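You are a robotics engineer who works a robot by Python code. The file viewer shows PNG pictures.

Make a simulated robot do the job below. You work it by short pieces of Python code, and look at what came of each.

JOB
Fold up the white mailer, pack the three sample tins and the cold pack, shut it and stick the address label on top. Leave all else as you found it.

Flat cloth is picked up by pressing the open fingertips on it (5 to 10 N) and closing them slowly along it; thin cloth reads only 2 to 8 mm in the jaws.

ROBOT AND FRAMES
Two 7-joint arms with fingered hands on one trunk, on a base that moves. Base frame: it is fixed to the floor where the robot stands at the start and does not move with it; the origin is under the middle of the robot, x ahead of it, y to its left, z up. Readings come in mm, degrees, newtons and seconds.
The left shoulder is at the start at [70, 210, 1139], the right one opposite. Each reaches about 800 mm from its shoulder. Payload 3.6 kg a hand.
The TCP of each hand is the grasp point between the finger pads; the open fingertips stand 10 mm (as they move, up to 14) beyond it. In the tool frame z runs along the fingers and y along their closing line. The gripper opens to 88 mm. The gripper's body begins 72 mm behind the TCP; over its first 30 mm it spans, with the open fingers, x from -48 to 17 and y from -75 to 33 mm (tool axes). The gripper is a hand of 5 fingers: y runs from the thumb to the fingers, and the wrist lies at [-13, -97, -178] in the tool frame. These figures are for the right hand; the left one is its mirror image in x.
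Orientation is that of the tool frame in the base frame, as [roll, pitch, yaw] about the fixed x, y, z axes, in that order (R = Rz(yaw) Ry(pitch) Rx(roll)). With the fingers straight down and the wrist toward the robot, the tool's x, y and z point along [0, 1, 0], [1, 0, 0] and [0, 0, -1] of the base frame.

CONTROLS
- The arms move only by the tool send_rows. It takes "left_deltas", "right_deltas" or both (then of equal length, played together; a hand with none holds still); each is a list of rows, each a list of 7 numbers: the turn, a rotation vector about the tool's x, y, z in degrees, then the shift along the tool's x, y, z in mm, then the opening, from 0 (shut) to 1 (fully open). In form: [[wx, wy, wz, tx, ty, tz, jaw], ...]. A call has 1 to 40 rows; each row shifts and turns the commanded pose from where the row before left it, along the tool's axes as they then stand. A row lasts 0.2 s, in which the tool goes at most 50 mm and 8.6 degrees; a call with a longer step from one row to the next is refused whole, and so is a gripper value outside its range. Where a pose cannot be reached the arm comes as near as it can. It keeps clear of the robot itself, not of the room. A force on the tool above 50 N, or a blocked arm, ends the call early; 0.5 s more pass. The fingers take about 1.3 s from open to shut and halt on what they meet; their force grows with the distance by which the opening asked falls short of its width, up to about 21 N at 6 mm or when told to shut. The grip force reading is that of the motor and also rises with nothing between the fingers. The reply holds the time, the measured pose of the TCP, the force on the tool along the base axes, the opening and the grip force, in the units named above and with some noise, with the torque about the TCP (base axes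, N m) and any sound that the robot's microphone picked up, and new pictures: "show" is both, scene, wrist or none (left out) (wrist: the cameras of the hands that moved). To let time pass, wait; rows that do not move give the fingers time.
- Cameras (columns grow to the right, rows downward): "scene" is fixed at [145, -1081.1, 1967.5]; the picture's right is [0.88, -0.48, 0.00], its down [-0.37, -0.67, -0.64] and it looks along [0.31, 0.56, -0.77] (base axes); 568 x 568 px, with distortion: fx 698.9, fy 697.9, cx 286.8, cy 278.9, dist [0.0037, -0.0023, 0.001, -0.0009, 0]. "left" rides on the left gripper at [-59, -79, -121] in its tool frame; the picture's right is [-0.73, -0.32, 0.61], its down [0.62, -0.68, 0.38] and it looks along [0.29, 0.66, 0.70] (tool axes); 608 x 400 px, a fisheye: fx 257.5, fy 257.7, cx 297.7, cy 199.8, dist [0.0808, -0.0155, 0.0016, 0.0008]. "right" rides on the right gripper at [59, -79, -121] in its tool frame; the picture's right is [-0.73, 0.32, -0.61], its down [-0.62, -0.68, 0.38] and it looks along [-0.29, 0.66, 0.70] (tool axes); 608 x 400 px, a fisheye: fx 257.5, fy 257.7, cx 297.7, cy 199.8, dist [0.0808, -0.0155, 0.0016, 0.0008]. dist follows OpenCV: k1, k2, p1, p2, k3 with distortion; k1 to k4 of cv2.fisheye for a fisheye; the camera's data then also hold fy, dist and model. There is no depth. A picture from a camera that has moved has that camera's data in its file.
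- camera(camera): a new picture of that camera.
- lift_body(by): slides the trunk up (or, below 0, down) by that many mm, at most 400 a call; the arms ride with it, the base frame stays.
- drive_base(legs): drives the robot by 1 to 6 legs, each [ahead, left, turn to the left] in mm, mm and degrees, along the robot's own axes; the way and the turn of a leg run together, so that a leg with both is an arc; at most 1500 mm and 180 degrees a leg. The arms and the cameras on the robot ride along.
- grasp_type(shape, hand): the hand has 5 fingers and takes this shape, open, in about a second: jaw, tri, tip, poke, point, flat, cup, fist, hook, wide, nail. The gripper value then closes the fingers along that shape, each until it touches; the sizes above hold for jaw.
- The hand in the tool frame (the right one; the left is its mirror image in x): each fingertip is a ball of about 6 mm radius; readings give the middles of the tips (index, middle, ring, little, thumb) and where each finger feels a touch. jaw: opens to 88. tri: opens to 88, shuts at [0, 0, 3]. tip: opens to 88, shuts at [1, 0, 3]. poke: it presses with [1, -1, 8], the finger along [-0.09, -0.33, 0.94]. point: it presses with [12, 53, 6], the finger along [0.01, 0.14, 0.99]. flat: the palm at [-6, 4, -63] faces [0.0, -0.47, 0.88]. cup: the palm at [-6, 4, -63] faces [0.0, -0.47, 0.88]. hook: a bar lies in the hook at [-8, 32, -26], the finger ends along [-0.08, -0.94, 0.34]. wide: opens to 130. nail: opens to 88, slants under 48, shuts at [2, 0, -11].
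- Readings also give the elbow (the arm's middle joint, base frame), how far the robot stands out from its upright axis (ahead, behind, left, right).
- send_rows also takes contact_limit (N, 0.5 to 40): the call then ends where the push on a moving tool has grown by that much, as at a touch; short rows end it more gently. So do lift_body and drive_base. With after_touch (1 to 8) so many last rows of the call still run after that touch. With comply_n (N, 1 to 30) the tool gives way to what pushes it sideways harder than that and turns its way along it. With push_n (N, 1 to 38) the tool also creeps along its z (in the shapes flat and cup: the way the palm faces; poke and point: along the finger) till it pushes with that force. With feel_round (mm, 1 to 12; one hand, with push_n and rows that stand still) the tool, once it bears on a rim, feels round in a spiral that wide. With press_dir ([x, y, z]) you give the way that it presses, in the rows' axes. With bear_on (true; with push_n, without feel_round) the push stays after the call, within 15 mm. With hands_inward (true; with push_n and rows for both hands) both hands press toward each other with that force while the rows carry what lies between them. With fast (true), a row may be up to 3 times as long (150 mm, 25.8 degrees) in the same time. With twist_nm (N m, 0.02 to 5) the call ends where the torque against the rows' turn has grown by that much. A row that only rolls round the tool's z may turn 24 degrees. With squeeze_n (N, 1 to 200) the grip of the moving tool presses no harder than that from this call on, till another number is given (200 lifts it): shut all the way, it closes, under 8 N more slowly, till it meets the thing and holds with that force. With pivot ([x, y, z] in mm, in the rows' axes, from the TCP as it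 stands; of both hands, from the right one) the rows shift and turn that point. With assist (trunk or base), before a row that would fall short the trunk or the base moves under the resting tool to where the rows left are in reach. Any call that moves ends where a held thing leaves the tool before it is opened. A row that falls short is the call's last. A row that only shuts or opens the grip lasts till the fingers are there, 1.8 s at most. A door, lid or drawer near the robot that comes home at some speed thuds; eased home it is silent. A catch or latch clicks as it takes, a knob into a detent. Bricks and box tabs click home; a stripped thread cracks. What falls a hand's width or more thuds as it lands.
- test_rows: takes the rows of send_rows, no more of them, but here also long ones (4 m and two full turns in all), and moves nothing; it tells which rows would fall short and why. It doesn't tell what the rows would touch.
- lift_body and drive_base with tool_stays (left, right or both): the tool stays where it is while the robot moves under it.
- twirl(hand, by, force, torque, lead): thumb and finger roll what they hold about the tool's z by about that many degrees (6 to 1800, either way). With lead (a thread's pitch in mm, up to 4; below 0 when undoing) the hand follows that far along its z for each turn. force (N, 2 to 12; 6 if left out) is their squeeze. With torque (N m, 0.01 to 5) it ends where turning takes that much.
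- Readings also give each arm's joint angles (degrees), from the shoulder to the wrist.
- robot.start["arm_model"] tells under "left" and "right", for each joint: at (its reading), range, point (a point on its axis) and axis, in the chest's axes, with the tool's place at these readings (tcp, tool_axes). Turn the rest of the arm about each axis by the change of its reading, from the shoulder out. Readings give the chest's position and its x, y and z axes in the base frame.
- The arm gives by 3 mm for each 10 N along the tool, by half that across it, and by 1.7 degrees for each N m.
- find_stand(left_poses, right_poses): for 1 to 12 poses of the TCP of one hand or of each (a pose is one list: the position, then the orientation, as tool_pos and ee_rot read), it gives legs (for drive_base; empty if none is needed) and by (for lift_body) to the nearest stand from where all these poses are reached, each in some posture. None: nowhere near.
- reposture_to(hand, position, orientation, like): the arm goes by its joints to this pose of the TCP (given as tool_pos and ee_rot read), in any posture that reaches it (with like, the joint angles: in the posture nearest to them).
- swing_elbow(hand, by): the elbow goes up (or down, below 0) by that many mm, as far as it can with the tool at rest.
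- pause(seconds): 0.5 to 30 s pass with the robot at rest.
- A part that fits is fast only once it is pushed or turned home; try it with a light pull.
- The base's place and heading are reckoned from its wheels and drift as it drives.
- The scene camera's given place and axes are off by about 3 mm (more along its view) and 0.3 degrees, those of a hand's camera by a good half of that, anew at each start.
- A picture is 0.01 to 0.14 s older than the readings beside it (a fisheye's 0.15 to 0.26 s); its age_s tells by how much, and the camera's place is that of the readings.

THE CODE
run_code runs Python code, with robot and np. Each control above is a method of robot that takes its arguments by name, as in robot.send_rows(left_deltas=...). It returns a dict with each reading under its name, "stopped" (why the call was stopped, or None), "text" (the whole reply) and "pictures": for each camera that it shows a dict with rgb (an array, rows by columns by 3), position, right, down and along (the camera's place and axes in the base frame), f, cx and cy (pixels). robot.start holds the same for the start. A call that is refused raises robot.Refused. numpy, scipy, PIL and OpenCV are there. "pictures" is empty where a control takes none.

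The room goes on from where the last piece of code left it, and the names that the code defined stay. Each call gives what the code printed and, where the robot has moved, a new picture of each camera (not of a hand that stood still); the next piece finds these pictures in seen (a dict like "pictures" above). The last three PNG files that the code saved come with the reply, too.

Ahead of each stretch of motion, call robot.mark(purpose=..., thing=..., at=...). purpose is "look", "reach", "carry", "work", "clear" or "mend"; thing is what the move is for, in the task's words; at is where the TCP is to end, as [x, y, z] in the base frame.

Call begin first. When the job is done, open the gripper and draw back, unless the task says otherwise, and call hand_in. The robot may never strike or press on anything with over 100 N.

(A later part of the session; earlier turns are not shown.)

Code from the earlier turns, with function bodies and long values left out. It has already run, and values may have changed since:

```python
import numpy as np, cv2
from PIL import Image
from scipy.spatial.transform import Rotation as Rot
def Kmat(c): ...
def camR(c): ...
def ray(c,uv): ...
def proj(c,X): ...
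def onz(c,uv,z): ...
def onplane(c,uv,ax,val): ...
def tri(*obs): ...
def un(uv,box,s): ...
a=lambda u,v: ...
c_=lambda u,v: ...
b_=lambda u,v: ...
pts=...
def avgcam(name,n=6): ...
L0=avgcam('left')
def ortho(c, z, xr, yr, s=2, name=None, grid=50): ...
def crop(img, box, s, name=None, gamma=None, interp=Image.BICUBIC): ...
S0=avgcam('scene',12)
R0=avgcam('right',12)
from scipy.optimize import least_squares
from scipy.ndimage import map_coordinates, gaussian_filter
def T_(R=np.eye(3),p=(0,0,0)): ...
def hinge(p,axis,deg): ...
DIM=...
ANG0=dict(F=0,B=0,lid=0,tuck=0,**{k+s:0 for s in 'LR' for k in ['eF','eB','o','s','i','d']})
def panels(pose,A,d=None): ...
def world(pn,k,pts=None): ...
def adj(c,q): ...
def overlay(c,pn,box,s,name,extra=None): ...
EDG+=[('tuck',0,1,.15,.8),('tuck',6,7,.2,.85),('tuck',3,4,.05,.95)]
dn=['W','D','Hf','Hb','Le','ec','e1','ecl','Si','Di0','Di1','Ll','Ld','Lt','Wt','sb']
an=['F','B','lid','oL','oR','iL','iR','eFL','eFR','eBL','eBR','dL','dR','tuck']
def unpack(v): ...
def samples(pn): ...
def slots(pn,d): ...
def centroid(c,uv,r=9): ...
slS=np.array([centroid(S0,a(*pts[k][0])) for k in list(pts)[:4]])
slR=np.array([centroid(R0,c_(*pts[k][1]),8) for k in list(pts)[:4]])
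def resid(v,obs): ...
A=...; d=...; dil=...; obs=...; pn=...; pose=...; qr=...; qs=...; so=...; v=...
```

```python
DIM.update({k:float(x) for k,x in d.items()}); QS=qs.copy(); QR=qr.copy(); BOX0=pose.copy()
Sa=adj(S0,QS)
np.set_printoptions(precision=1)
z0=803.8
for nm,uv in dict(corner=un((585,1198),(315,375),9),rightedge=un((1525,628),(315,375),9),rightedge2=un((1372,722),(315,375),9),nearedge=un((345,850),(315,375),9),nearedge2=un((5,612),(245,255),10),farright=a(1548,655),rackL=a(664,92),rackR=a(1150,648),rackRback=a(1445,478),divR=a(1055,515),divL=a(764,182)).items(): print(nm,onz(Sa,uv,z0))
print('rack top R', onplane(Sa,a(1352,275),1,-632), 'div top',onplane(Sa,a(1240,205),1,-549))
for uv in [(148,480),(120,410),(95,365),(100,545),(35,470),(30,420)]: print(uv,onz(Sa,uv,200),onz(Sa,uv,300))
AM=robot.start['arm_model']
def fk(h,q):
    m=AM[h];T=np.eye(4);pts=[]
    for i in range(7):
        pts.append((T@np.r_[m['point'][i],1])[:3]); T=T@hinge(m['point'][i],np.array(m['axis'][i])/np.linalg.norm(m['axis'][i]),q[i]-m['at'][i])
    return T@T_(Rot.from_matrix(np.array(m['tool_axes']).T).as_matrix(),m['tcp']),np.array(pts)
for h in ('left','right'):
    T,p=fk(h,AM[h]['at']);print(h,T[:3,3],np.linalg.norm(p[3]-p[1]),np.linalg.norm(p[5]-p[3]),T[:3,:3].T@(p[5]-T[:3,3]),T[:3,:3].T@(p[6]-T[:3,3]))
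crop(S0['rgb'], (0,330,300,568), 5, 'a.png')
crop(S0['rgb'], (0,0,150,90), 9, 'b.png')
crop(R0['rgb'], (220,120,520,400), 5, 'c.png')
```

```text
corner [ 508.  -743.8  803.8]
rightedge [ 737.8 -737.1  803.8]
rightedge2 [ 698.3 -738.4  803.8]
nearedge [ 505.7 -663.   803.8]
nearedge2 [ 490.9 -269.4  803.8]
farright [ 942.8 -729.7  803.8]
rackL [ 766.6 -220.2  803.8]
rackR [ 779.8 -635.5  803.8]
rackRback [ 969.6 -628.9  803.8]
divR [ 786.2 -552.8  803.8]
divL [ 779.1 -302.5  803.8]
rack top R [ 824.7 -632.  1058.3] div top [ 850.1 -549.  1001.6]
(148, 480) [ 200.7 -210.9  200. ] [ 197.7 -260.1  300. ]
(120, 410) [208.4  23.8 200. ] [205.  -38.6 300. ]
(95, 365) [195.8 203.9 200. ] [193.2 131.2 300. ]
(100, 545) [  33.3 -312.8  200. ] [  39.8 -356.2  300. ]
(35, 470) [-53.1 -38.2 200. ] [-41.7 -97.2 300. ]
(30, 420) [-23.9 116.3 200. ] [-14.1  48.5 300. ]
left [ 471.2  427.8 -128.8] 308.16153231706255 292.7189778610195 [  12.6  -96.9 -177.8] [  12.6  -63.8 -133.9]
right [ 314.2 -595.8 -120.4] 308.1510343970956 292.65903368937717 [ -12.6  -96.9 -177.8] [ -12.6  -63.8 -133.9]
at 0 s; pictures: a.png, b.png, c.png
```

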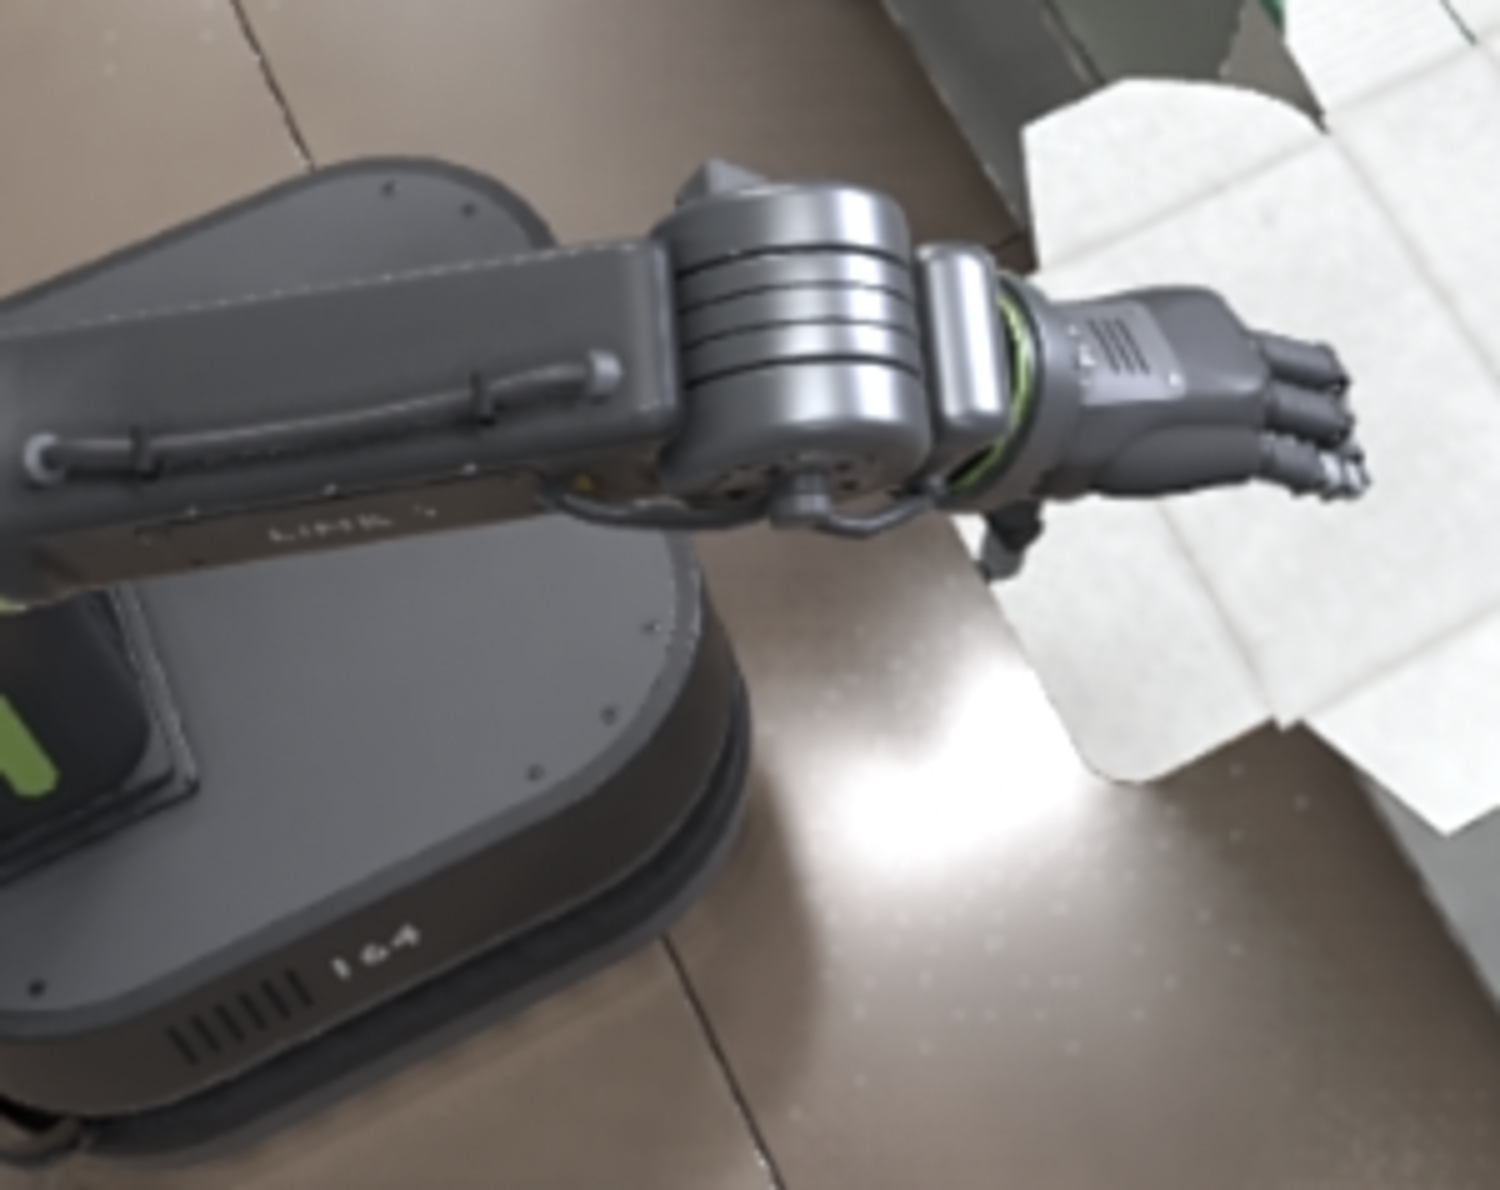

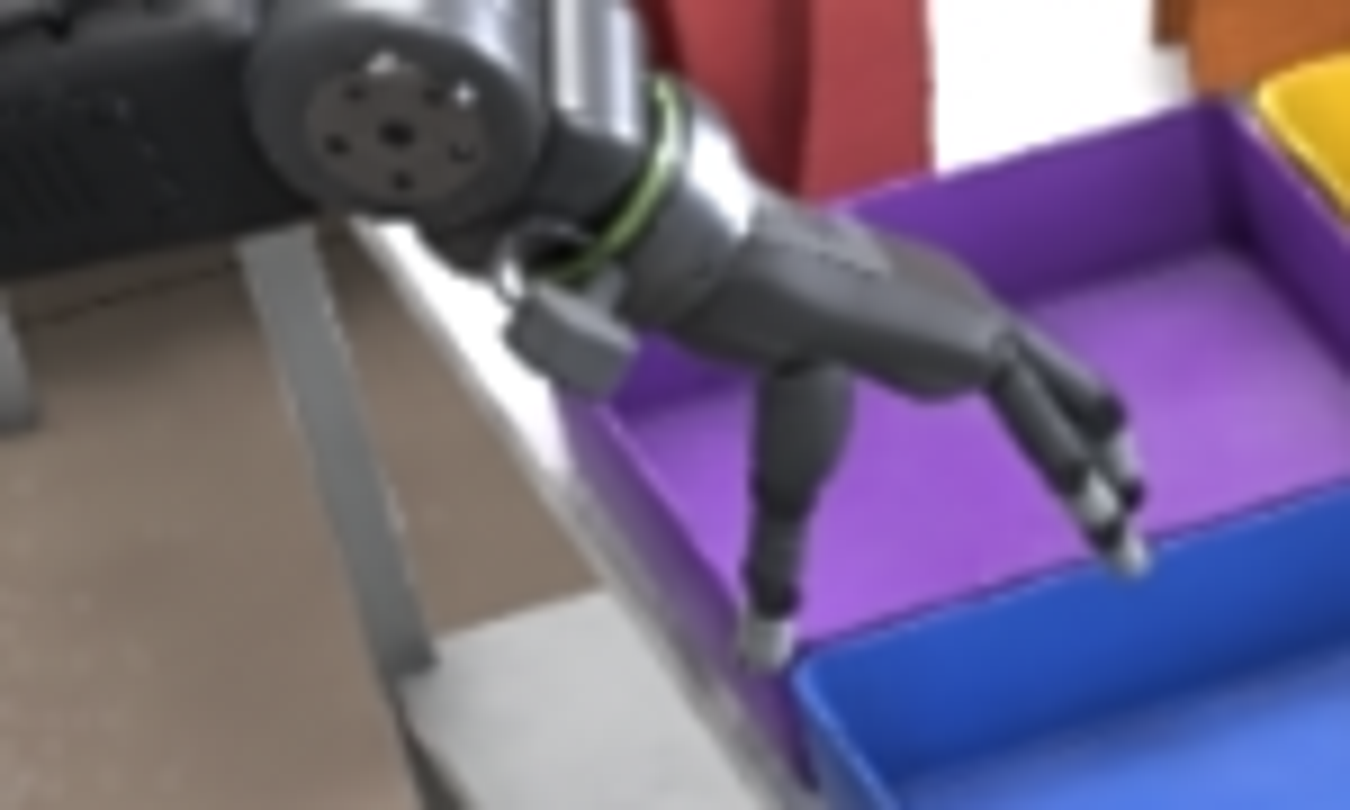

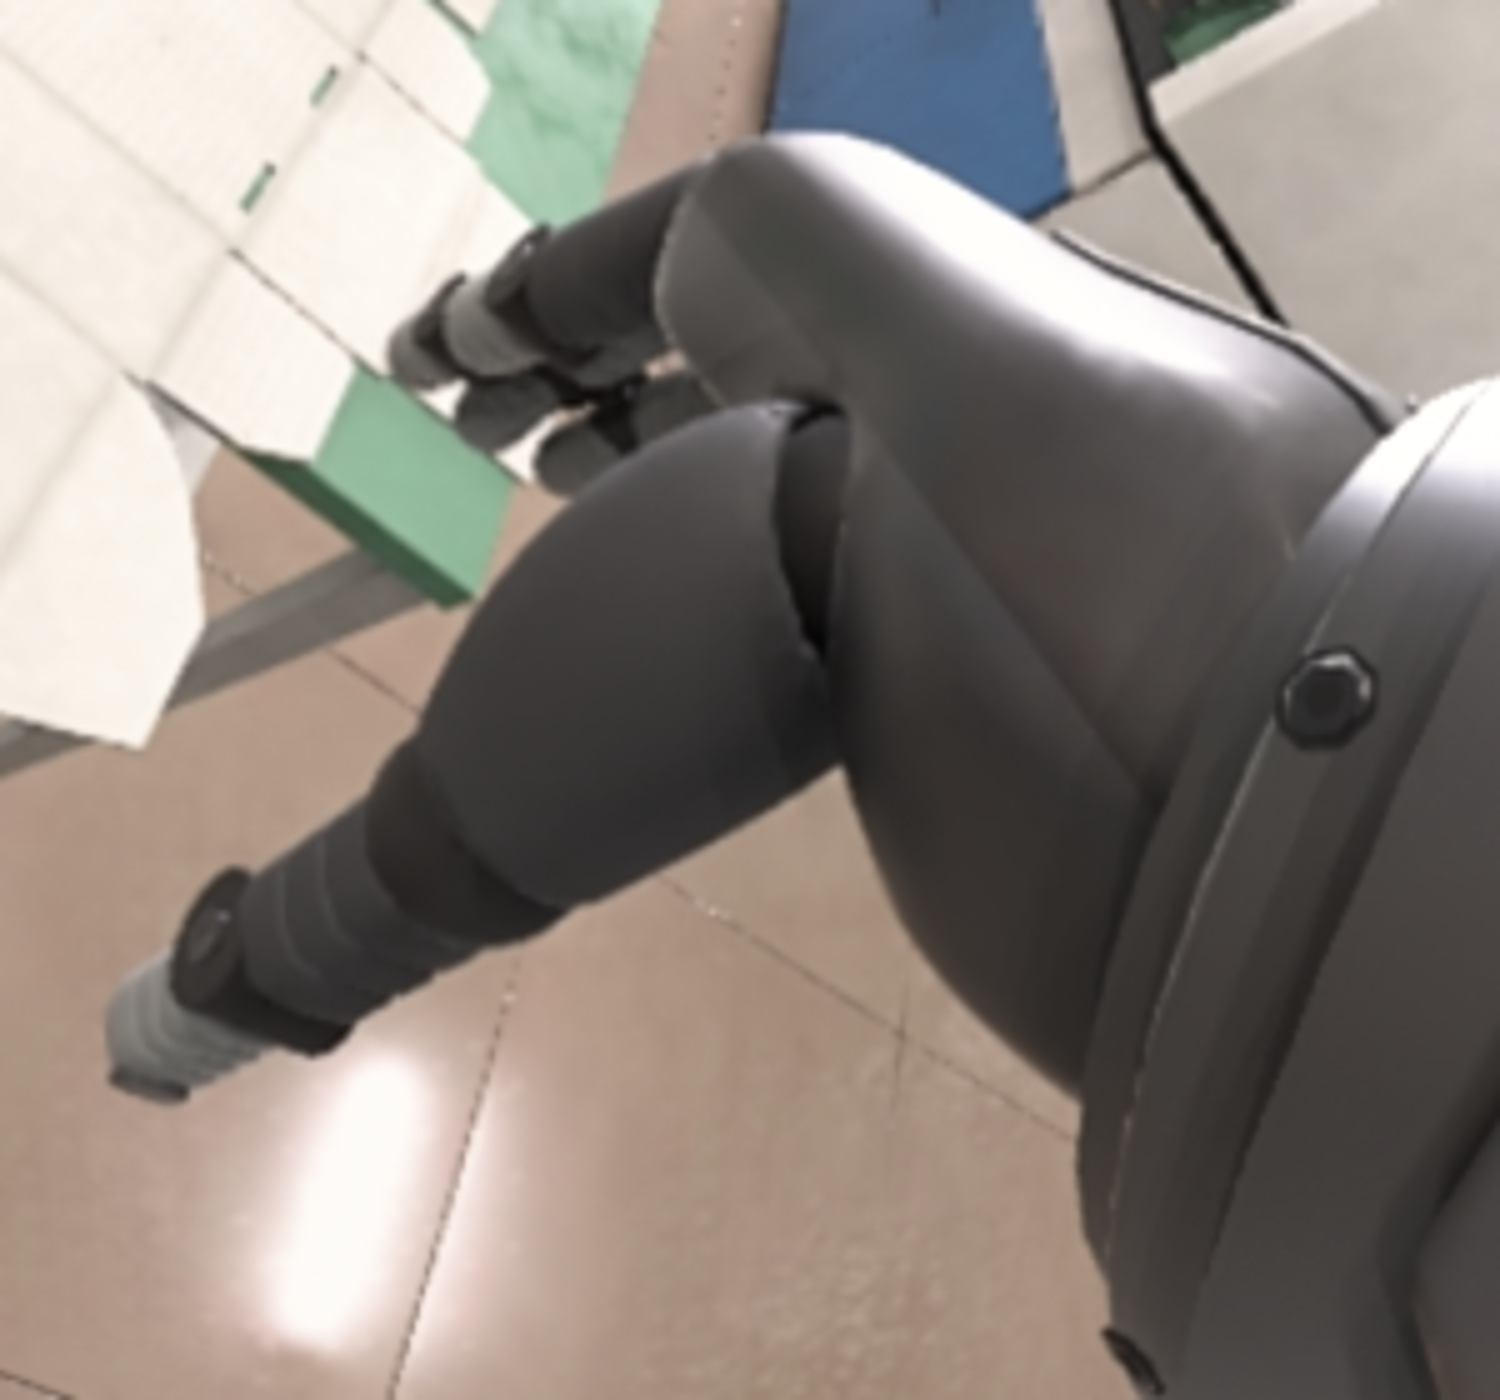

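```python
def Reul(e): return Rot.from_euler('xyz',e,degrees=True).as_matrix()
TIPS={'jaw':[[5,49,2],[-9,50,3],[-23,50,0],[-36,48,-16],[0,-50,1]],'shut':[[5,6,3],[-9,6,3],[-23,6,0],[-36,8,-10],[0,-7,3]]}
MCP=np.array([[9,20,-60],[-8,23,-62],[-24,20,-63],[-39,12,-66.]])
def handcaps(tips):
    # right-hand tool coordinates -> list of (p,q,r,name)
    tips=np.array(tips,float);C=[]
    for i in range(4):
        m=MCP[i];t=tips[i];L=[70,73,70,62][i];dv=t-m;dl=np.linalg.norm(dv);u=dv/dl
        n=np.array([0,u[2],-u[1]]);n/=np.linalg.norm(n);b=np.sqrt(max((L/2)**2-(dl/2)**2,0))*0.85
        p1=m+dv*0.48+n*b;p2=m+dv*0.80+n*b*0.62
        if dl<45: p1=m+dv*0.3+n*b*1.1;p2=m+dv*0.95+n*b*0.7
        C+=[(m,p1,8,'f%d'%i),(p1,p2,7,'f%d'%i),(p2,t,6,'t%d'%i)]
        C+=[(np.array([-13+(m[0]+15)*0.6,-40,-105.]),m+[0,-8,-3],15,'palm')]
    cm=np.array([3,-22,-78.]);t=tips[4];mid=cm+(t-cm)*0.5+[0,-4,0]
    C+=[(cm,mid,12,'th'),(mid,t,7,'t4')]
    C+=[(np.array([-13,-55,-122.]),np.array([-13,-70,-142.]),33,'flange'),(np.array([-13,-97,-178.]),np.array([-13,-97.1,-178.]),56,'wrist')]
    C+=[(np.array([61,-84,-126.]),np.array([66,-96,-139.]),20,'cam')]
    return C
def capsw(h,p,R,tips,elbow=None):
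    mir=np.array([1 if h=='right' else -1,1,1.])
    C=[(p+R@(a_*mir),p+R@(b*mir),r,n) for a_,b,r,n in handcaps(tips)]
    if elbow is not None: C.append((p+R@(np.array([-13,-97,-178.])*mir),np.array(elbow,float),45,'forearm'))
    return C
def rtips(rd,h): return np.array(rd[h+'_fingertips'])*[1 if h=='right' else -1,1,1]
def drawcaps(im,c,C,box,s,col=(255,255,0)):
    for p,q,r,n in C:
        for X in np.linspace(p,q,3):
            u=(proj(c,X)[0]-box[:2]+0.5)*s-0.5;rr=c['f']*r/np.linalg.norm(X-c['position'])*s
            if np.all(np.abs(u)<1e4): cv2.circle(im,(int(u[0]),int(u[1])),int(rr),col,1,cv2.LINE_AA)
    return im
st=robot.start
for h,c,box,s,nm in (('left',Sa,(0,0,150,90),9,'a.png'),('right',Sa,(90,340,300,470),7,'b.png'),('right',adj(R0,QR),(220,120,520,400),4,'c.png')):
    C=capsw(h,np.array(st[h+'_tool_pos']),Reul(st[h+'_ee_rot']),rtips(st,h),st[h+'_elbow'] if nm!='c.png' else None)
    if nm=='c.png': C=C[:-3]
    Image.fromarray(drawcaps(np.array(crop(c['rgb'],box,s)),c,C,box,s)).save(nm)
Ra=adj(R0,QR)
print(tri((Sa,a(1352,275)),(Ra,c_(1605,208))), tri((Sa,a(1240,205)),(Ra,c_(1425,148))))
```

```text
(array([ 820.8, -635.1, 1063.1]), [0.7, 0.7]) (array([ 846.7, -551.3, 1006.6]), [0.4, 0.4])
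at 0 s; pictures: a.png, b.png, c.png
```

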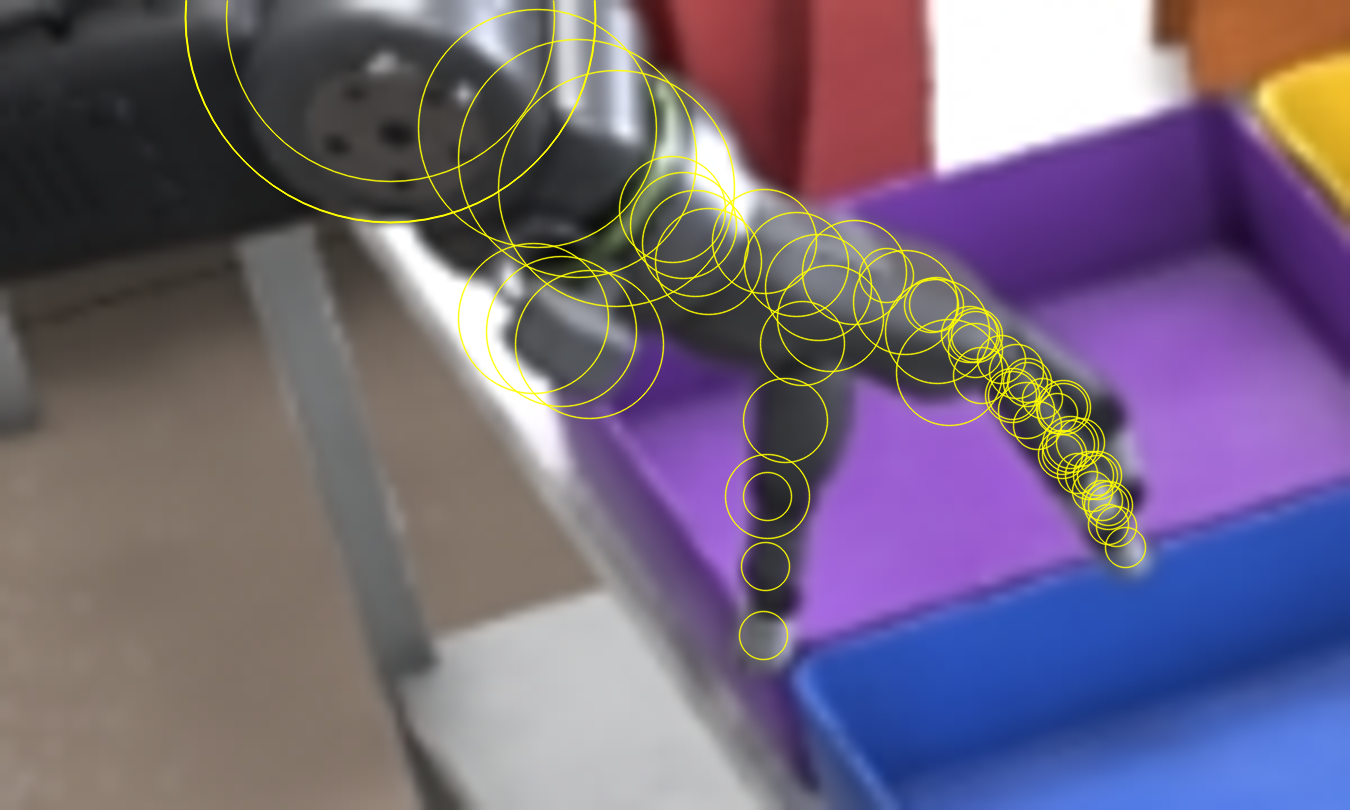

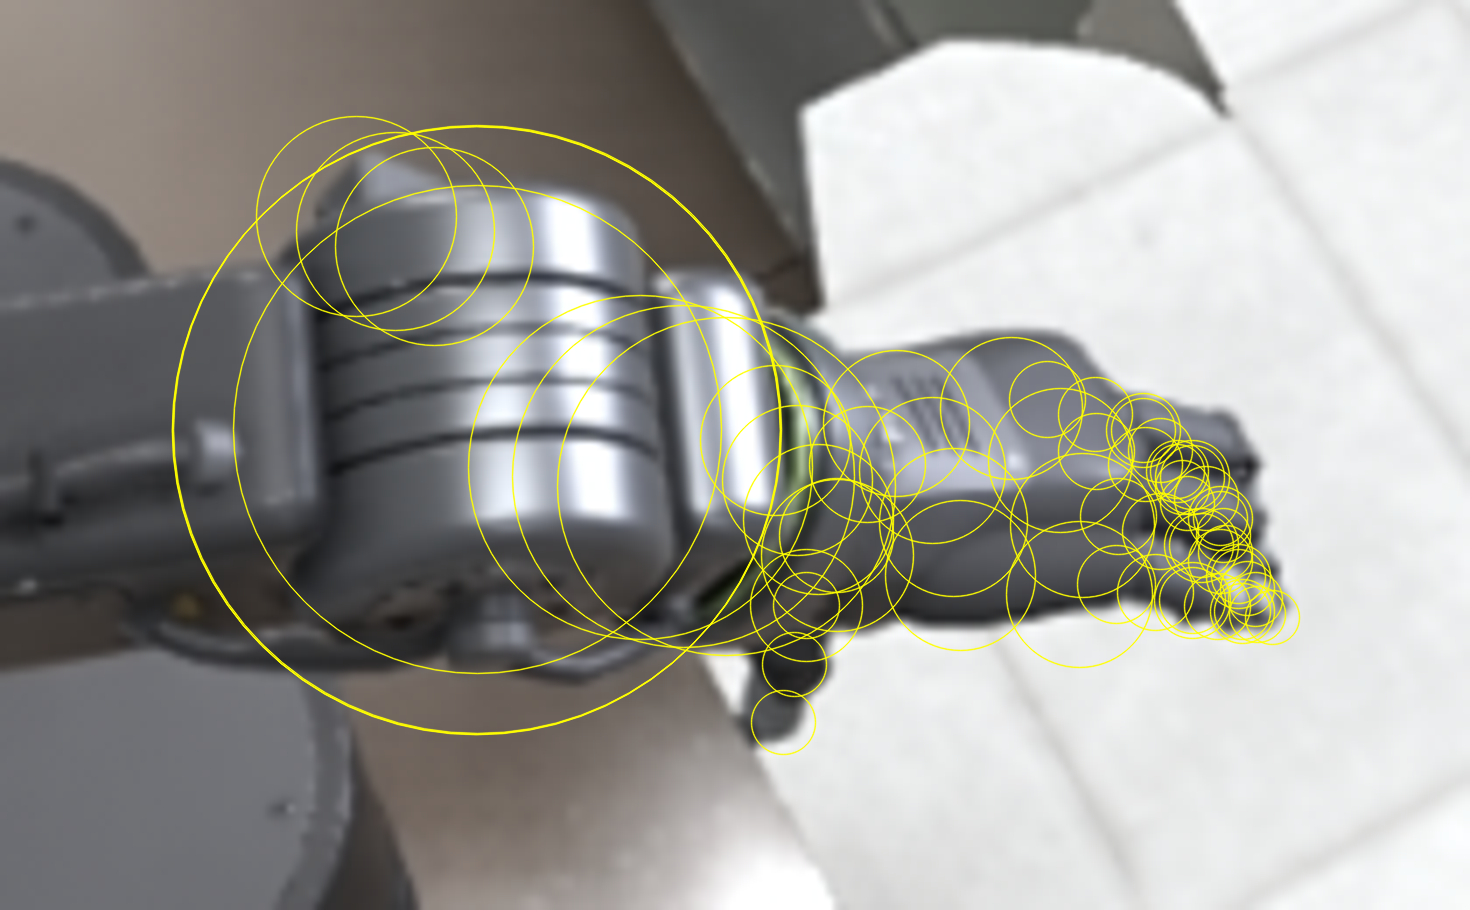

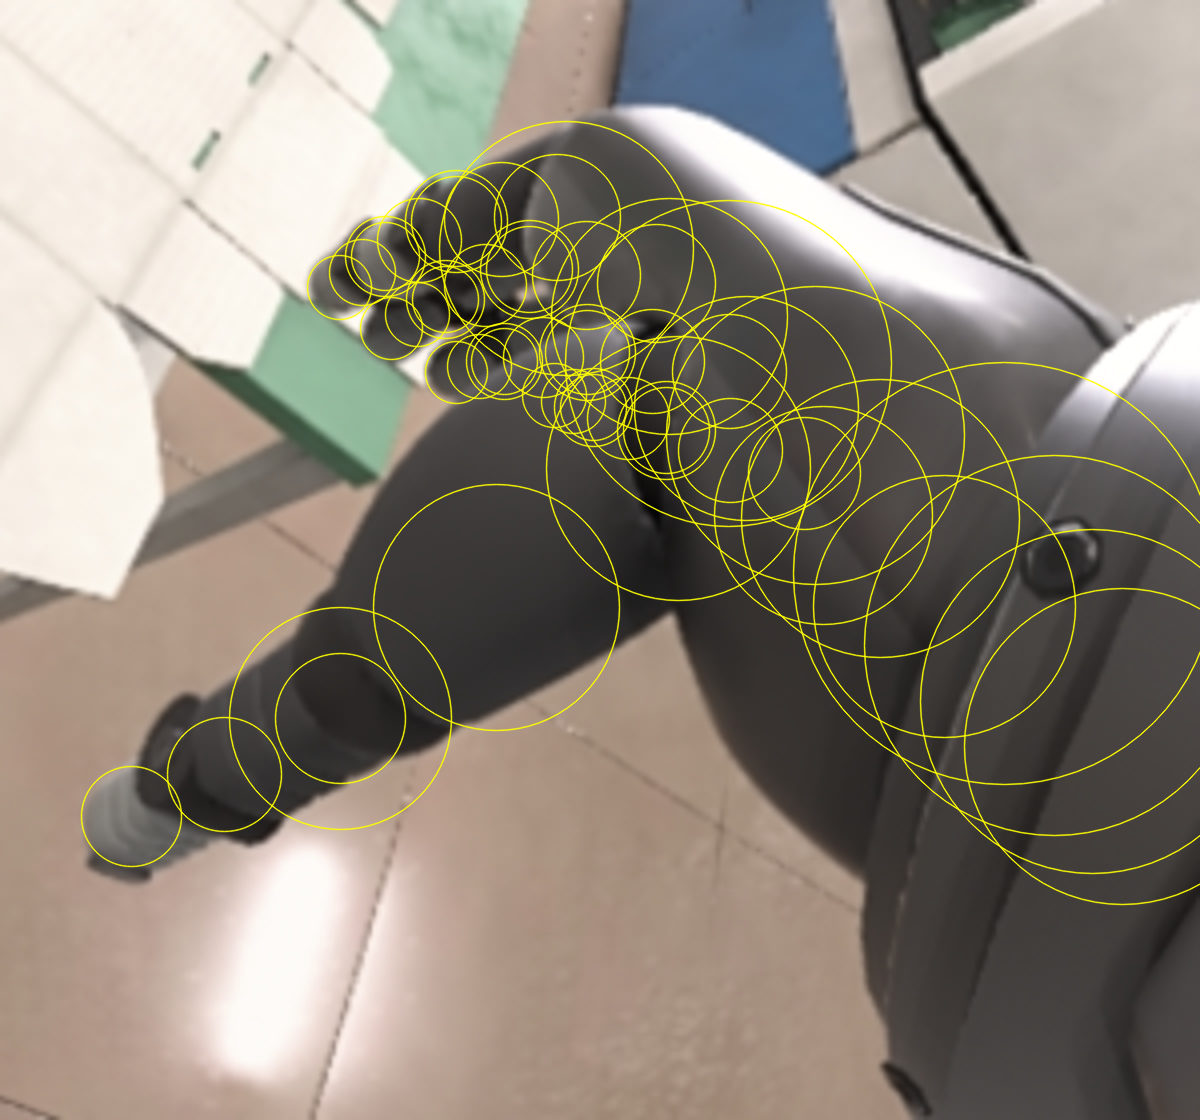

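```python
MCP=np.array([[9,22,-61],[-8,26,-63],[-24,24,-64],[-38,16,-68.]]);FL=[73,80,79,68]
def handcaps(tips):
    tips=np.array(tips,float);C=[]
    for i in range(4):
        m=MCP[i];t=tips[i];L=FL[i];dv=t-m;dl=np.linalg.norm(dv);u=dv/dl
        n=np.array([0,u[2],-u[1]]);n/=np.linalg.norm(n);b=np.sqrt(max((L/2)**2-(dl/2)**2,0))*0.85
        p1=m+dv*0.48+n*b;p2=m+dv*0.80+n*b*0.62
        if dl<45: p1=m+dv*0.3+n*b*1.1;p2=m+dv*0.95+n*b*0.7
        C+=[(m,p1,8,'f%d'%i),(p1,p2,7,'f%d'%i),(p2,t,6,'t%d'%i)]
        C+=[(np.array([-13+(m[0]+15)*0.6,-38,-105.]),m+[-2*np.sign(m[0]+15),-10,-3],15,'palm')]
    cm=np.array([3,-18,-76.]);t=tips[4];mid=cm+(t-cm)*0.45+[0,-4,0]
    C+=[(cm,mid,12,'th'),(mid,t,7,'t4')]
    C+=[(np.array([-13,-55,-122.]),np.array([-13,-70,-142.]),33,'flange'),(np.array([-13,-97,-178.]),np.array([-13,-97.1,-178.]),54,'wrist')]
    C+=[(np.array([60,-82,-124.]),np.array([63,-90,-133.]),19,'cam')]
    return C
def unit(v): v=np.array(v,float);return v/np.linalg.norm(v)
def Rz(a): return Rot.from_euler('z',a,degrees=True).as_matrix()
def Rax(ax,a): return Rot.from_rotvec(unit(ax)*np.radians(a)).as_matrix()
RD=np.array([[0,1,0],[1,0,0],[0,0,-1.]]).T
def ori(yaw=0,up=0,roll=0):
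    # fingers down, tool y along +x; 'up' pitches the fingertips forward/up; roll about the forward axis; then yaw about z
    return Rz(yaw)@Rax((0,-1,0),up)@Rax((1,0,0),roll)@RD
def ik(h,p,R,chest,q0=None,w=0.02,yaw=0):
    m=AM[h];rg=np.array(m['range']);q0=np.array(m['at'] if q0 is None else q0,float);mid=rg.mean(1);hw=(rg[:,1]-rg[:,0])/2
    pc=Rz(-yaw)@(np.array(p)-chest);Rc=Rz(-yaw)@R
    def f(q):
        T,_=fk(h,q);return np.r_[T[:3,3]-pc,np.degrees(Rot.from_matrix(T[:3,:3].T@Rc).as_rotvec())*3,((q-mid)/hw)**4*1.0,(q-q0)*w*0.2]
    s=least_squares(f,np.clip(q0,rg[:,0]+.1,rg[:,1]-.1),bounds=(rg[:,0],rg[:,1]),max_nfev=60,xtol=1e-4,ftol=1e-5)
    q=s.x;return q,np.linalg.norm(s.fun[:6]),np.minimum(q-rg[:,0],rg[:,1]-q).min(),Rz(yaw)@fk(h,q)[1][3]+chest
C1=np.array([612,-647,805.]);C2=np.array([548,-590,805.])
FT=np.array([-9,89,-16.])
def tcp(h,tip,R,loc): return np.array(tip)-R@(np.array(loc)*[1 if h=='right' else -1,1,1])
KP={'Lhold0':('left',[615,-451,813],ori(-75)),'Lhold1':('left',C1+[-10,30,8],ori(-75)),'Lhold2':('left',C1+[10,125,8],ori(-90))}
for nm,h,tip,R,loc in [('Rfront0','right',C1+[130,-104,-10],ori(15,-25),(5,28,3)),('Rfront1','right',C1+[45,-104,58],ori(15,-10),(5,28,3)),
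 ('Rback0','right',C1+[-132,-50,-10],ori(45,58),FT),('Rback1','right',C1+[-50,-50,55],ori(45,45),FT),('Rear1','right',C1+[-25,-98,40],ori(85,20),FT),
 ('Rside0','right',C1+[-10,-240,-12],ori(55,50),FT),('Rside1','right',C1+[10,-119,130],ori(80,25),FT),('Rside2','right',C1+[0,-110,25],ori(90,0),(0,0,0)),
 ('Rhold','right',C2+[0,-40,8],ori(80,0),(0,0,0)),('Lside0','left',C2+[-55,240,-12],ori(-25,50),FT),('Lside1','left',C2+[10,119,130],ori(-80,25),FT),('Lside2','left',C2+[0,110,25],ori(-90,0),(0,0,0))]:
    KP[nm]=(h,tcp(h,tip,R,loc),R)
for bx,by,dz in [(60,-660,0),(110,-660,0),(110,-660,70),(110,-720,0),(150,-680,40)]:
    print('stand',bx,by,dz)
    for k,(h,p,R) in KP.items():
        q,e,mg,el=ik(h,p,R,np.array([bx,by,1139.+dz]));print('  ',k,np.round(q),'err %.1f margin %.0f'%(e,mg),np.round(el))
```

```text
stand 60 -660 0
   Lhold0 [ 65.  48. -78.  77. 107. -57. -58.] err 0.0 margin 24 [ 338. -242. 1049.]
   Lhold1 [ 66.  31. -81.  82.  89. -51. -32.] err 0.0 margin 30 [ 385. -315. 1033.]
   Lhold2 [ 71.  36. -85.  68. 113. -61. -69.] err 0.0 margin 20 [ 381. -294. 1054.]
   Rfront0 [ 77.  -3. -80.  12.  76. -67.   0.] err 1.5 margin 10 [ 426. -824. 1074.]
   Rfront1 [  89.   34. -102.   92.   67.  -59.   51.] err 0.0 margin 22 [  399. -1018.  1128.]
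   Rback0 [ 16.  44. -79.  92.  57.  43. -22.] err 0.0 margin 38 [  202. -1061.   909.]
   Rback1 [ 27.  52. -71. 109.  97.  17. -51.] err 0.0 margin 35 [  232. -1093.   954.]
   Rear1 [ 49.  48. -65.  79. 123. -57. -82.] err 0.0 margin 24 [  307. -1081.  1002.]
   Rside0 [  12.   31.   -9.   56.  131.  -67. -112.] err 0.0 margin 14 [  211. -1023.   885.]
   Rside1 [ 56.  52. -63.  81. 129. -58. -76.] err 0.0 margin 23 [  310. -1096.  1033.]
   Rside2 [ 74.  34. -88.  74. 111. -58. -62.] err 0.0 margin 23 [  389. -1018.  1065.]
   Rhold [ 68.  26. -88.  90.  83. -48. -20.] err 0.0 margin 33 [ 398. -978. 1035.]
   Lside0 [ -2.  69. -60.  91.  62.  53.  -8.] err 0.0 margin 28 [ 139. -173. 1004.]
   Lside1 [ 38.  65. -45.  90. 132. -64. -81.] err 0.0 margin 17 [ 235. -179. 1035.]
   Lside2 [ 69.  53. -84.  92. 110. -58. -62.] err 0.0 margin 23 [ 324. -222. 1067.]
stand 110 -660 0
   Lhold0 [ 61.  56. -76.  92. 102. -53. -51.] err 0.0 margin 28 [ 353. -212. 1049.]
   Lhold1 [ 65.  37. -83.  96.  82. -49. -21.] err 0.0 margin 32 [ 417. -287. 1031.]
   Lhold2 [ 68.  44. -84.  85. 107. -57. -61.] err 0.0 margin 24 [ 403. -257. 1051.]
   Rfront0 [  83.   17. -105.   56.   89.  -62.   27.] err 0.0 margin 19 [ 478. -932. 1098.]
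   Rfront1 [  91.   39. -105.  105.   63.  -61.   61.] err 0.0 margin 20 [  436. -1040.  1136.]
   Rback0 [  9.  46. -78.  98.  56.  45. -27.] err 0.0 margin 36 [  223. -1071.   910.]
   Rback1 [ 22.  56. -73. 117. 100.  22. -58.] err 0.0 margin 27 [  260. -1107.   960.]
   Rear1 [ 41.  55. -61.  93. 120. -52. -78.] err 0.0 margin 29 [  319. -1108.  1002.]
   Rside0 [  -0.   32.   -3.   69.  131.  -65. -111.] err 0.0 margin 16 [  206. -1031.   878.]
   Rside1 [ 53.  61. -65.  95. 131. -51. -75.] err 0.0 margin 30 [  323. -1125.  1045.]
   Rside2 [ 72.  42. -87.  90. 105. -55. -52.] err 0.0 margin 26 [  416. -1052.  1062.]
   Rhold [ 66.  30. -88. 103.  73. -48.  -8.] err 0.0 margin 33 [ 436. -997. 1028.]
   Lside0 [-12.  71. -57.  95.  62.  58. -11.] err 0.0 margin 23 [ 168. -167. 1017.]
   Lside1 [ 22.  73. -35. 101. 134. -59. -82.] err 0.0 margin 22 [ 242. -161. 1050.]
   Lside2 [ 64.  60. -82. 105. 105. -56. -56.] err 0.0 margin 25 [ 341. -198. 1066.]
stand 110 -660 70
   Lhold0 [ 50.  50. -71.  83.  99. -51. -59.] err 0.0 margin 30 [ 352. -230. 1078.]
   Lhold1 [ 55.  34. -80.  88.  78. -46. -29.] err 0.0 margin 35 [ 404. -303. 1058.]
   Lhold2 [ 58.  39. -79.  76. 104. -56. -68.] err 0.0 margin 25 [ 398. -277. 1078.]
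   Rfront0 [ 72.  12. -96.  45.  79. -59.  21.] err 0.0 margin 22 [ 468. -908. 1111.]
   Rfront1 [  77.   38. -100.  100.   52.  -59.   60.] err 0.0 margin 22 [  432. -1034.  1146.]
   Rback0 [  7.  36. -76.  77.  44.  52. -16.] err 0.0 margin 29 [  220. -1028.   948.]
   Rback1 [ 19.  49. -76. 102.  76.  26. -36.] err 0.0 margin 42 [  260. -1082.  1001.]
   Rear1 [ 37.  49. -62.  82. 122. -52. -88.] err 0.0 margin 29 [  322. -1085.  1041.]
   Rside0 [  11.   28.  -11.   41.  135.  -74. -127.] err 0.0 margin 7 [  258. -1008.   945.]
   Rside1 [ 43.  56. -62.  87. 130. -51. -83.] err 0.0 margin 30 [  323. -1109.  1078.]
   Rside2 [ 62.  38. -84.  82. 102. -52. -59.] err 0.0 margin 29 [  410. -1035.  1090.]
   Rhold [ 56.  27. -86.  95.  68. -45. -16.] err 0.0 margin 36 [ 417. -985. 1051.]
   Lside0 [-11.  57. -54.  76.  50.  59.  -2.] err 0.0 margin 22 [ 161. -205. 1022.]
   Lside1 [ 23.  68. -43.  94. 135. -57. -92.] err 0.0 margin 24 [ 250. -172. 1095.]
   Lside2 [ 53.  56. -78.  98. 100. -53. -62.] err 0.0 margin 28 [ 340. -212. 1096.]
stand 110 -720 0
   Lhold0 [ 60.  61. -75.  87. 109. -57. -62.] err 0.0 margin 24 [ 334. -256. 1058.]
   Lhold1 [ 63.  46. -80.  98.  88. -50. -31.] err 0.0 margin 31 [ 390. -310. 1037.]
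   Lhold2 [ 68.  50. -84.  83. 113. -60. -70.] err 0.0 margin 21 [ 383. -292. 1060.]
   Rfront0 [  81.    8. -101.   49.   85.  -65.   29.] err 0.0 margin 16 [ 482. -944. 1085.]
   Rfront1 [  93.   28. -108.  101.   64.  -61.   68.] err 0.0 margin 20 [  463. -1050.  1146.]
   Rback0 [  9.  38. -78.  96.  60.  41. -36.] err 0.0 margin 40 [  228. -1095.   883.]
   Rback1 [ 29.  47. -82. 115. 116.  29. -74.] err 0.0 margin 29 [  295. -1133.   939.]
   Rear1 [ 44.  49. -64.  96. 112. -47. -68.] err 0.0 margin 34 [  340. -1146.   989.]
   Rside0 [  -3.   26.   -4.   77.  124.  -58. -108.] err 0.0 margin 23 [  194. -1063.   862.]
   Rside1 [ 52.  54. -63.  99. 120. -46. -64.] err 0.0 margin 35 [  343. -1164.  1026.]
   Rside2 [ 72.  33. -88.  88. 101. -53. -45.] err 0.0 margin 28 [  438. -1074.  1056.]
   Rhold [ 67.  19. -90.  96.  70. -48.  -3.] err 0.0 margin 33 [  455. -1005.  1025.]
   Lside0 [-13.  73. -56.  86.  58.  63.  -0.] err 0.0 margin 18 [ 170. -222. 1027.]
   Lside1 [ 24.  77. -37.  92. 142. -67. -91.] err 0.0 margin 14 [ 236. -215. 1069.]
   Lside2 [ 64.  66. -81. 102. 111. -59. -68.] err 0.0 margin 22 [ 315. -240. 1078.]
stand 150 -680 40
   Lhold0 [ 50.  61. -71.  96.  99. -50. -54.] err 0.0 margin 31 [ 358. -216. 1073.]
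   Lhold1 [ 56.  42. -81. 103.  75. -46. -20.] err 0.0 margin 35 [ 426. -284. 1047.]
   Lhold2 [ 59.  50. -80.  92. 102. -54. -62.] err 0.0 margin 27 [ 410. -254. 1069.]
   Rfront0 [  79.   19. -104.   67.   80.  -60.   38.] err 0.0 margin 21 [ 511. -964. 1115.]
   Rfront1 [  86.   37. -107.  111.   53.  -62.   71.] err 0.0 margin 19 [  478. -1054.  1151.]
   Rback0 [  4.  40. -78.  89.  50.  50. -27.] err 0.0 margin 31 [  242. -1064.   926.]
   Rback1 [ 13.  51. -73. 113.  90.  25. -56.] err 0.0 margin 31 [  276. -1110.   971.]
   Rear1 [ 32.  55. -59.  98. 115. -46. -78.] err 0.0 margin 35 [  336. -1127.  1021.]
   Rside0 [  -6.   28.   -3.   68.  131.  -65. -118.] err 0.0 margin 16 [  221. -1035.   907.]
   Rside1 [ 39.  61. -57. 102. 124. -46. -73.] err 0.0 margin 35 [  338. -1147.  1058.]
   Rside2 [ 64.  42. -86.  96.  95. -50. -46.] err 0.0 margin 31 [  443. -1074.  1073.]
   Rhold [ 58.  28. -88. 105.  61. -48.  -2.] err 0.0 margin 33 [  462. -1006.  1030.]
   Lside0 [-18.  65. -54.  84.  54.  64.  -6.] err 0.0 margin 17 [ 188. -201. 1031.]
   Lside1 [  3.  76. -24. 103. 138. -57. -92.] err 0.0 margin 24 [ 250. -175. 1095.]
   Lside2 [ 53.  65. -77. 110. 101. -52. -59.] err 0.0 margin 29 [ 345. -203. 1091.]
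at 0 s; pictures: none, as the robot has not moved
```

```python
from scipy.interpolate import PchipInterpolator, CubicSpline
from scipy.spatial.transform import RotationSpline, Slerp
ST=dict(robot.start); CMD={}; JAW={'left':1.0,'right':1.0}
def meas(h): return np.array(ST[h+'_tool_pos'],float),Reul(ST[h+'_ee_rot'])
def sync(h=None):
    for k in ([h] if h else ['left','right']): CMD[k]=meas(k)
sync()
def upd(r,pr=True):
    ST.update({k:v for k,v in r.items() if k not in('pictures',)})
    if pr: brief(r)
    return r
def brief(r):
    ex=[l for l in r['text'].split('\n') if not any(l.startswith(p) for p in ('left_tool','right_tool','left_ee','right_ee','left_force','right_force','left_torque','right_torque','left_opening','right_opening','left_finger','right_finger','left_shape','right_shape','left_joint','right_joint','left_elbow','right_elbow','trunk','robot x','stands','chest','time_s'))]
    print('t',r.get('time_s'),'stopped:',r['stopped'],ex)
    for h in ('left','right'): print(' ',h[0],ST[h+'_tool_pos'],ST[h+'_ee_rot'],'F',ST[h+'_force'],'T',ST[h+'_torque'],'op',ST[h+'_opening'],ST[h+'_finger_force'],'q',np.round(ST[h+'_joint angles']))
def dense(h,wps,smooth=True,start=None):
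    # wps: list of (p,R[,jaw]); returns dense samples of a path from the commanded pose
    p0,R0_=start or CMD[h];ps=[p0];Rs=[R0_];js=[JAW[h]]
    for w in wps:
        ps.append(np.array(w[0],float));Rs.append(Rs[-1] if w[1] is None else w[1]);js.append(w[2] if len(w)>2 and w[2] is not None else js[-1])
    ps=np.array(ps);rr=Rot.from_matrix(np.array(Rs))
    seg=np.maximum(np.maximum(np.linalg.norm(np.diff(ps,axis=0),axis=1),np.degrees((rr[:-1].inv()*rr[1:]).magnitude())*2.0),1e-3)
    s=np.r_[0,np.cumsum(seg)];u=np.linspace(0,s[-1],400)
    Pd=PchipInterpolator(s,ps)(u) if smooth and len(ps)>2 else np.stack([np.interp(u,s,ps[:,i]) for i in range(3)],1)
    return Pd,Slerp(s,rr)(np.clip(u,0,s[-1])),np.interp(u,s,js)
def cost(D,v,w):
    Pd,Rd,J=D
    return np.r_[0,np.cumsum(np.maximum(np.maximum(np.linalg.norm(np.diff(Pd,axis=0),axis=1)/v,np.degrees((Rd[:-1].inv()*Rd[1:]).magnitude())/w),np.maximum(np.abs(np.diff(J))/0.15,1e-9)))]
def prof(n,ease=True):
    w=np.ones(n)
    if ease and n>=4: w[0]=w[-1]=0.5
    if ease and n>=8: w[0]=w[-1]=0.35;w[1]=w[-2]=0.75
    return np.cumsum(w)/w.sum(),w.sum()
def plan(paths,v=40,w=7.5,ease=True,smooth=True,n=None):
    D={h:dense(h,p,smooth) for h,p in paths.items()};c={h:cost(D[h],v[h] if isinstance(v,dict) else v,w) for h in D};tot=max(x[-1] for x in c.values())
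    if n is None:
        n=1
        while prof(n,ease)[1]<tot: n+=1
    f=prof(n,ease)[0];out={}
    for h in D:
        Pd,Rd,J=D[h];ii=np.interp(f*c[h][-1],c[h],np.arange(len(J)));ii=np.clip(ii,0,len(J)-1)
        pp=np.stack([np.interp(ii,np.arange(len(J)),Pd[:,i]) for i in range(3)],1);RR=Slerp(np.arange(len(J)),Rd)(ii).as_matrix();jj=np.interp(ii,np.arange(len(J)),J)
        out[h]=list(zip(pp,RR,jj))
    return out
def torows(h,seq):
    p,R=CMD[h];rows=[]
    for p2,R2,j in seq:
        rows.append([float(x) for x in np.r_[np.degrees(Rot.from_matrix(R.T@R2).as_rotvec()),R.T@(p2-p),np.clip(j,0,1)]]);p,R=p2,R2
    return rows
def test(pl):
    r=robot.test_rows(**{h+'_deltas':torows(h,s[:40]) for h,s in pl.items()});print('test',len(list(pl.values())[0]),'rows:',r['text'][:700]);return r
def run(pl,still=0,pr=True,**kw):
    pl={h:list(s)+[s[-1]]*still for h,s in pl.items()};n=len(list(pl.values())[0])
    for i in range(0,n,40):
        r=robot.send_rows(**{h+'_deltas':torows(h,s[i:i+40]) for h,s in pl.items()},**kw);upd(r,pr)
        for h,s in pl.items():
            e=s[i:i+40][-1];CMD[h]=(e[0],e[1]);JAW[h]=float(e[2])
            if r['stopped'] or 'push_n' in kw: sync(h)
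            elif pr: print('   err',h,meas(h)[0]-e[0],'%.1f deg'%np.degrees(Rot.from_matrix(meas(h)[1].T@e[1]).magnitude()))
        if r['stopped']: break
    return r
def mark(p,t,at): robot.mark(purpose=p,thing=t,at=[float(x) for x in at])
DRV=np.array([118,-680,0.])
pl=plan({'left':[(np.array([612,-430,950])-DRV,ori(-75))],'right':[(np.array([660,-830,960])-DRV,ori(15,-15),0.6)]},v=45)
r=test(pl);print(r.keys())
for uv in [(470,185),(450,160),(378,140),(430,165)]: print(onz(Ra,uv,0))
```

```text
test 13 rows: every row is in reach
left fingertips at the last pose, as now bent (base frame): [[500.0, 202.0, 948.0], [514.0, 205.0, 947.0], [528.0, 208.0, 950.0], [540.0, 213.0, 966.0], [480.0, 299.0, 949.0]]
right fingertips at the last pose, as now bent (base frame): [[584.0, -133.0, 947.0], [589.0, -147.0, 946.0], [593.0, -160.0, 949.0], [598.0, -172.0, 965.0], [493.0, -163.0, 973.0]]
dict_keys(['stopped', 'text', 'every row is in reach', 'left fingertips at the last pose, as now bent (base frame)', 'right fingertips at the last pose, as now bent (base frame)', 'pictures'])
[ 5315.8 -4840.7     0. ]
[ 5010.7 -3737.7     0. ]
[ 2811.6 -1584.2     0. ]
[ 3716.1 -2781.4     0. ]
at 0 s; pictures: scene
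```

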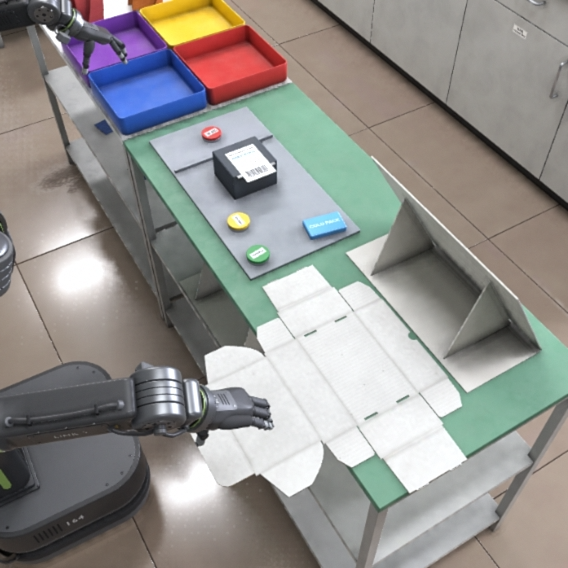

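```python
mark('reach','white mailer',np.array([612,-430,950])-DRV)
r=run(pl)
```

```text
t 4.2 stopped: None ["left joints allow a turn about the tool's z of: [50.0, -90.0]", "right joints allow a turn about the tool's z of: [80.0, -80.0]"]
  l [491.3, 251.0, 950.5] [-179.9, -0.1, 15.3] F [-0.3, 0.3, 0.2] T [0.01, 0.02, 0.02] op 87.4 0.1 q [ 67.  65. -62. 100. 107. -71. -45.]
  r [540.1, -153.3, 959.5] [-165.1, 0.1, 105.1] F [0.4, 0.1, -0.6] T [-0.02, 0.0, -0.05] op 53.4 0.0 q [ 93.  45. -91. 101.  77. -74.  43.]
   err left [-2.7  1.   0.5] 0.3 deg
   err right [-1.9 -3.3 -0.5] 0.2 deg
at 4 s; pictures: scene, right, left
```

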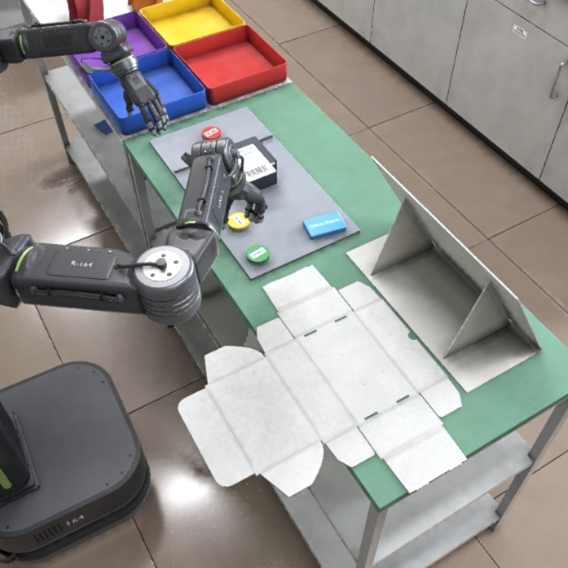

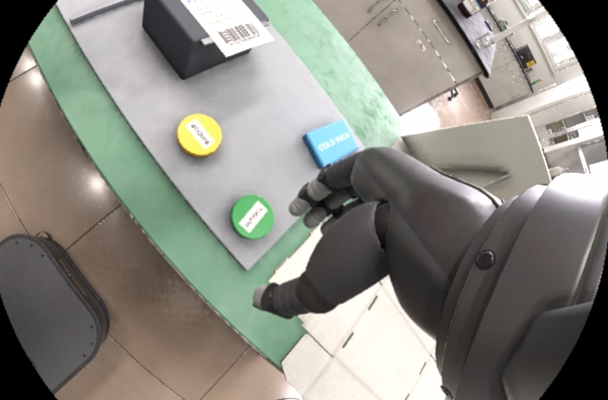

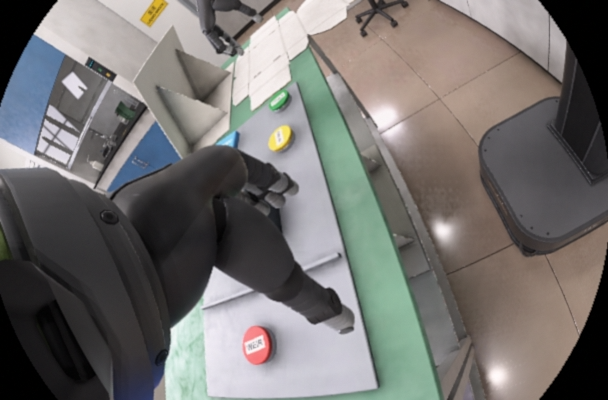

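```python
print(r['text'])
S1=avgcam('scene',6);R1=avgcam('right',8);L1=avgcam('left',8)
crop(L1['rgb'],(290,0,608,270),5,'a.png');crop(R1['rgb'],(120,0,380,260),5,'b.png')
for uv in [(364,34),(394,24),(405,5),(358,18),(378,8),(560,82),(490,35),(440,0)]: print(uv,onz(L1,uv,0))
```

```text
time_s: 4.2
left_tool_pos: [491.3, 251.0, 950.5]
left_ee_rot: [-179.9, -0.1, 15.3]
left_force: [-0.3, 0.3, 0.2]
left_torque: [0.01, 0.02, 0.02]
left_opening: 87.4
left_finger_force: 0.1
left_shape: jaw
left_fingertips: [[-5.0, 49.0, 1.9], [9.1, 49.2, 2.9], [22.7, 50.3, 0.5], [36.1, 48.5, -16.3], [1.1, -49.5, 1.5]]
left_joint angles: [67.0, 65.1, -62.2, 100.4, 106.9, -70.8, -45.0]
left_elbow: [214.9, 477.6, 1093.3]
right_tool_pos: [540.1, -153.3, 959.5]
right_ee_rot: [-165.1, 0.1, 105.1]
right_force: [0.4, 0.1, -0.6]
right_torque: [-0.02, 0.0, -0.05]
right_opening: 53.4
right_finger_force: 0.0
right_shape: jaw
right_fingertips: [[6.1, 31.7, 3.1], [-9.3, 32.0, 2.5], [-23.5, 33.8, 0.6], [-34.4, 31.6, -9.2], [-0.3, -33.3, 2.9]]
right_joint angles: [93.0, 44.6, -90.7, 101.1, 77.2, -74.5, 43.3]
right_elbow: [306.8, -404.7, 1153.8]
left joints allow a turn about the tool's z of: [50.0, -90.0]
right joints allow a turn about the tool's z of: [80.0, -80.0]
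trunk travel left (down, up): [-675.0, 265.0]
robot x, y, heading: [2.1, -0.5, -0.0]
stands out: [606.0, 267.0, 550.0, 469.0]
chest position: [2.2, 0.7, 1139.3]
chest axes: [[1.0, 0.0, -0.0029], [0.0, 1.0, -0.0005], [0.0029, 0.0005, 1.0]]
(364, 34) [  254.7 -1721.      0. ]
(394, 24) [   24.  -1599.1     0. ]
(405, 5) [ -167.6 -1775.4     0. ]
(358, 18) [  197.8 -2044.      0. ]
(378, 8) [    3.6 -1993.8     0. ]
(560, 82) [-412.  -420.5    0. ]
(490, 35) [-358.5 -940.2    0. ]
(440, 0) [ -380.4 -1565.3     0. ]
at 4 s; pictures: a.png, b.png
```

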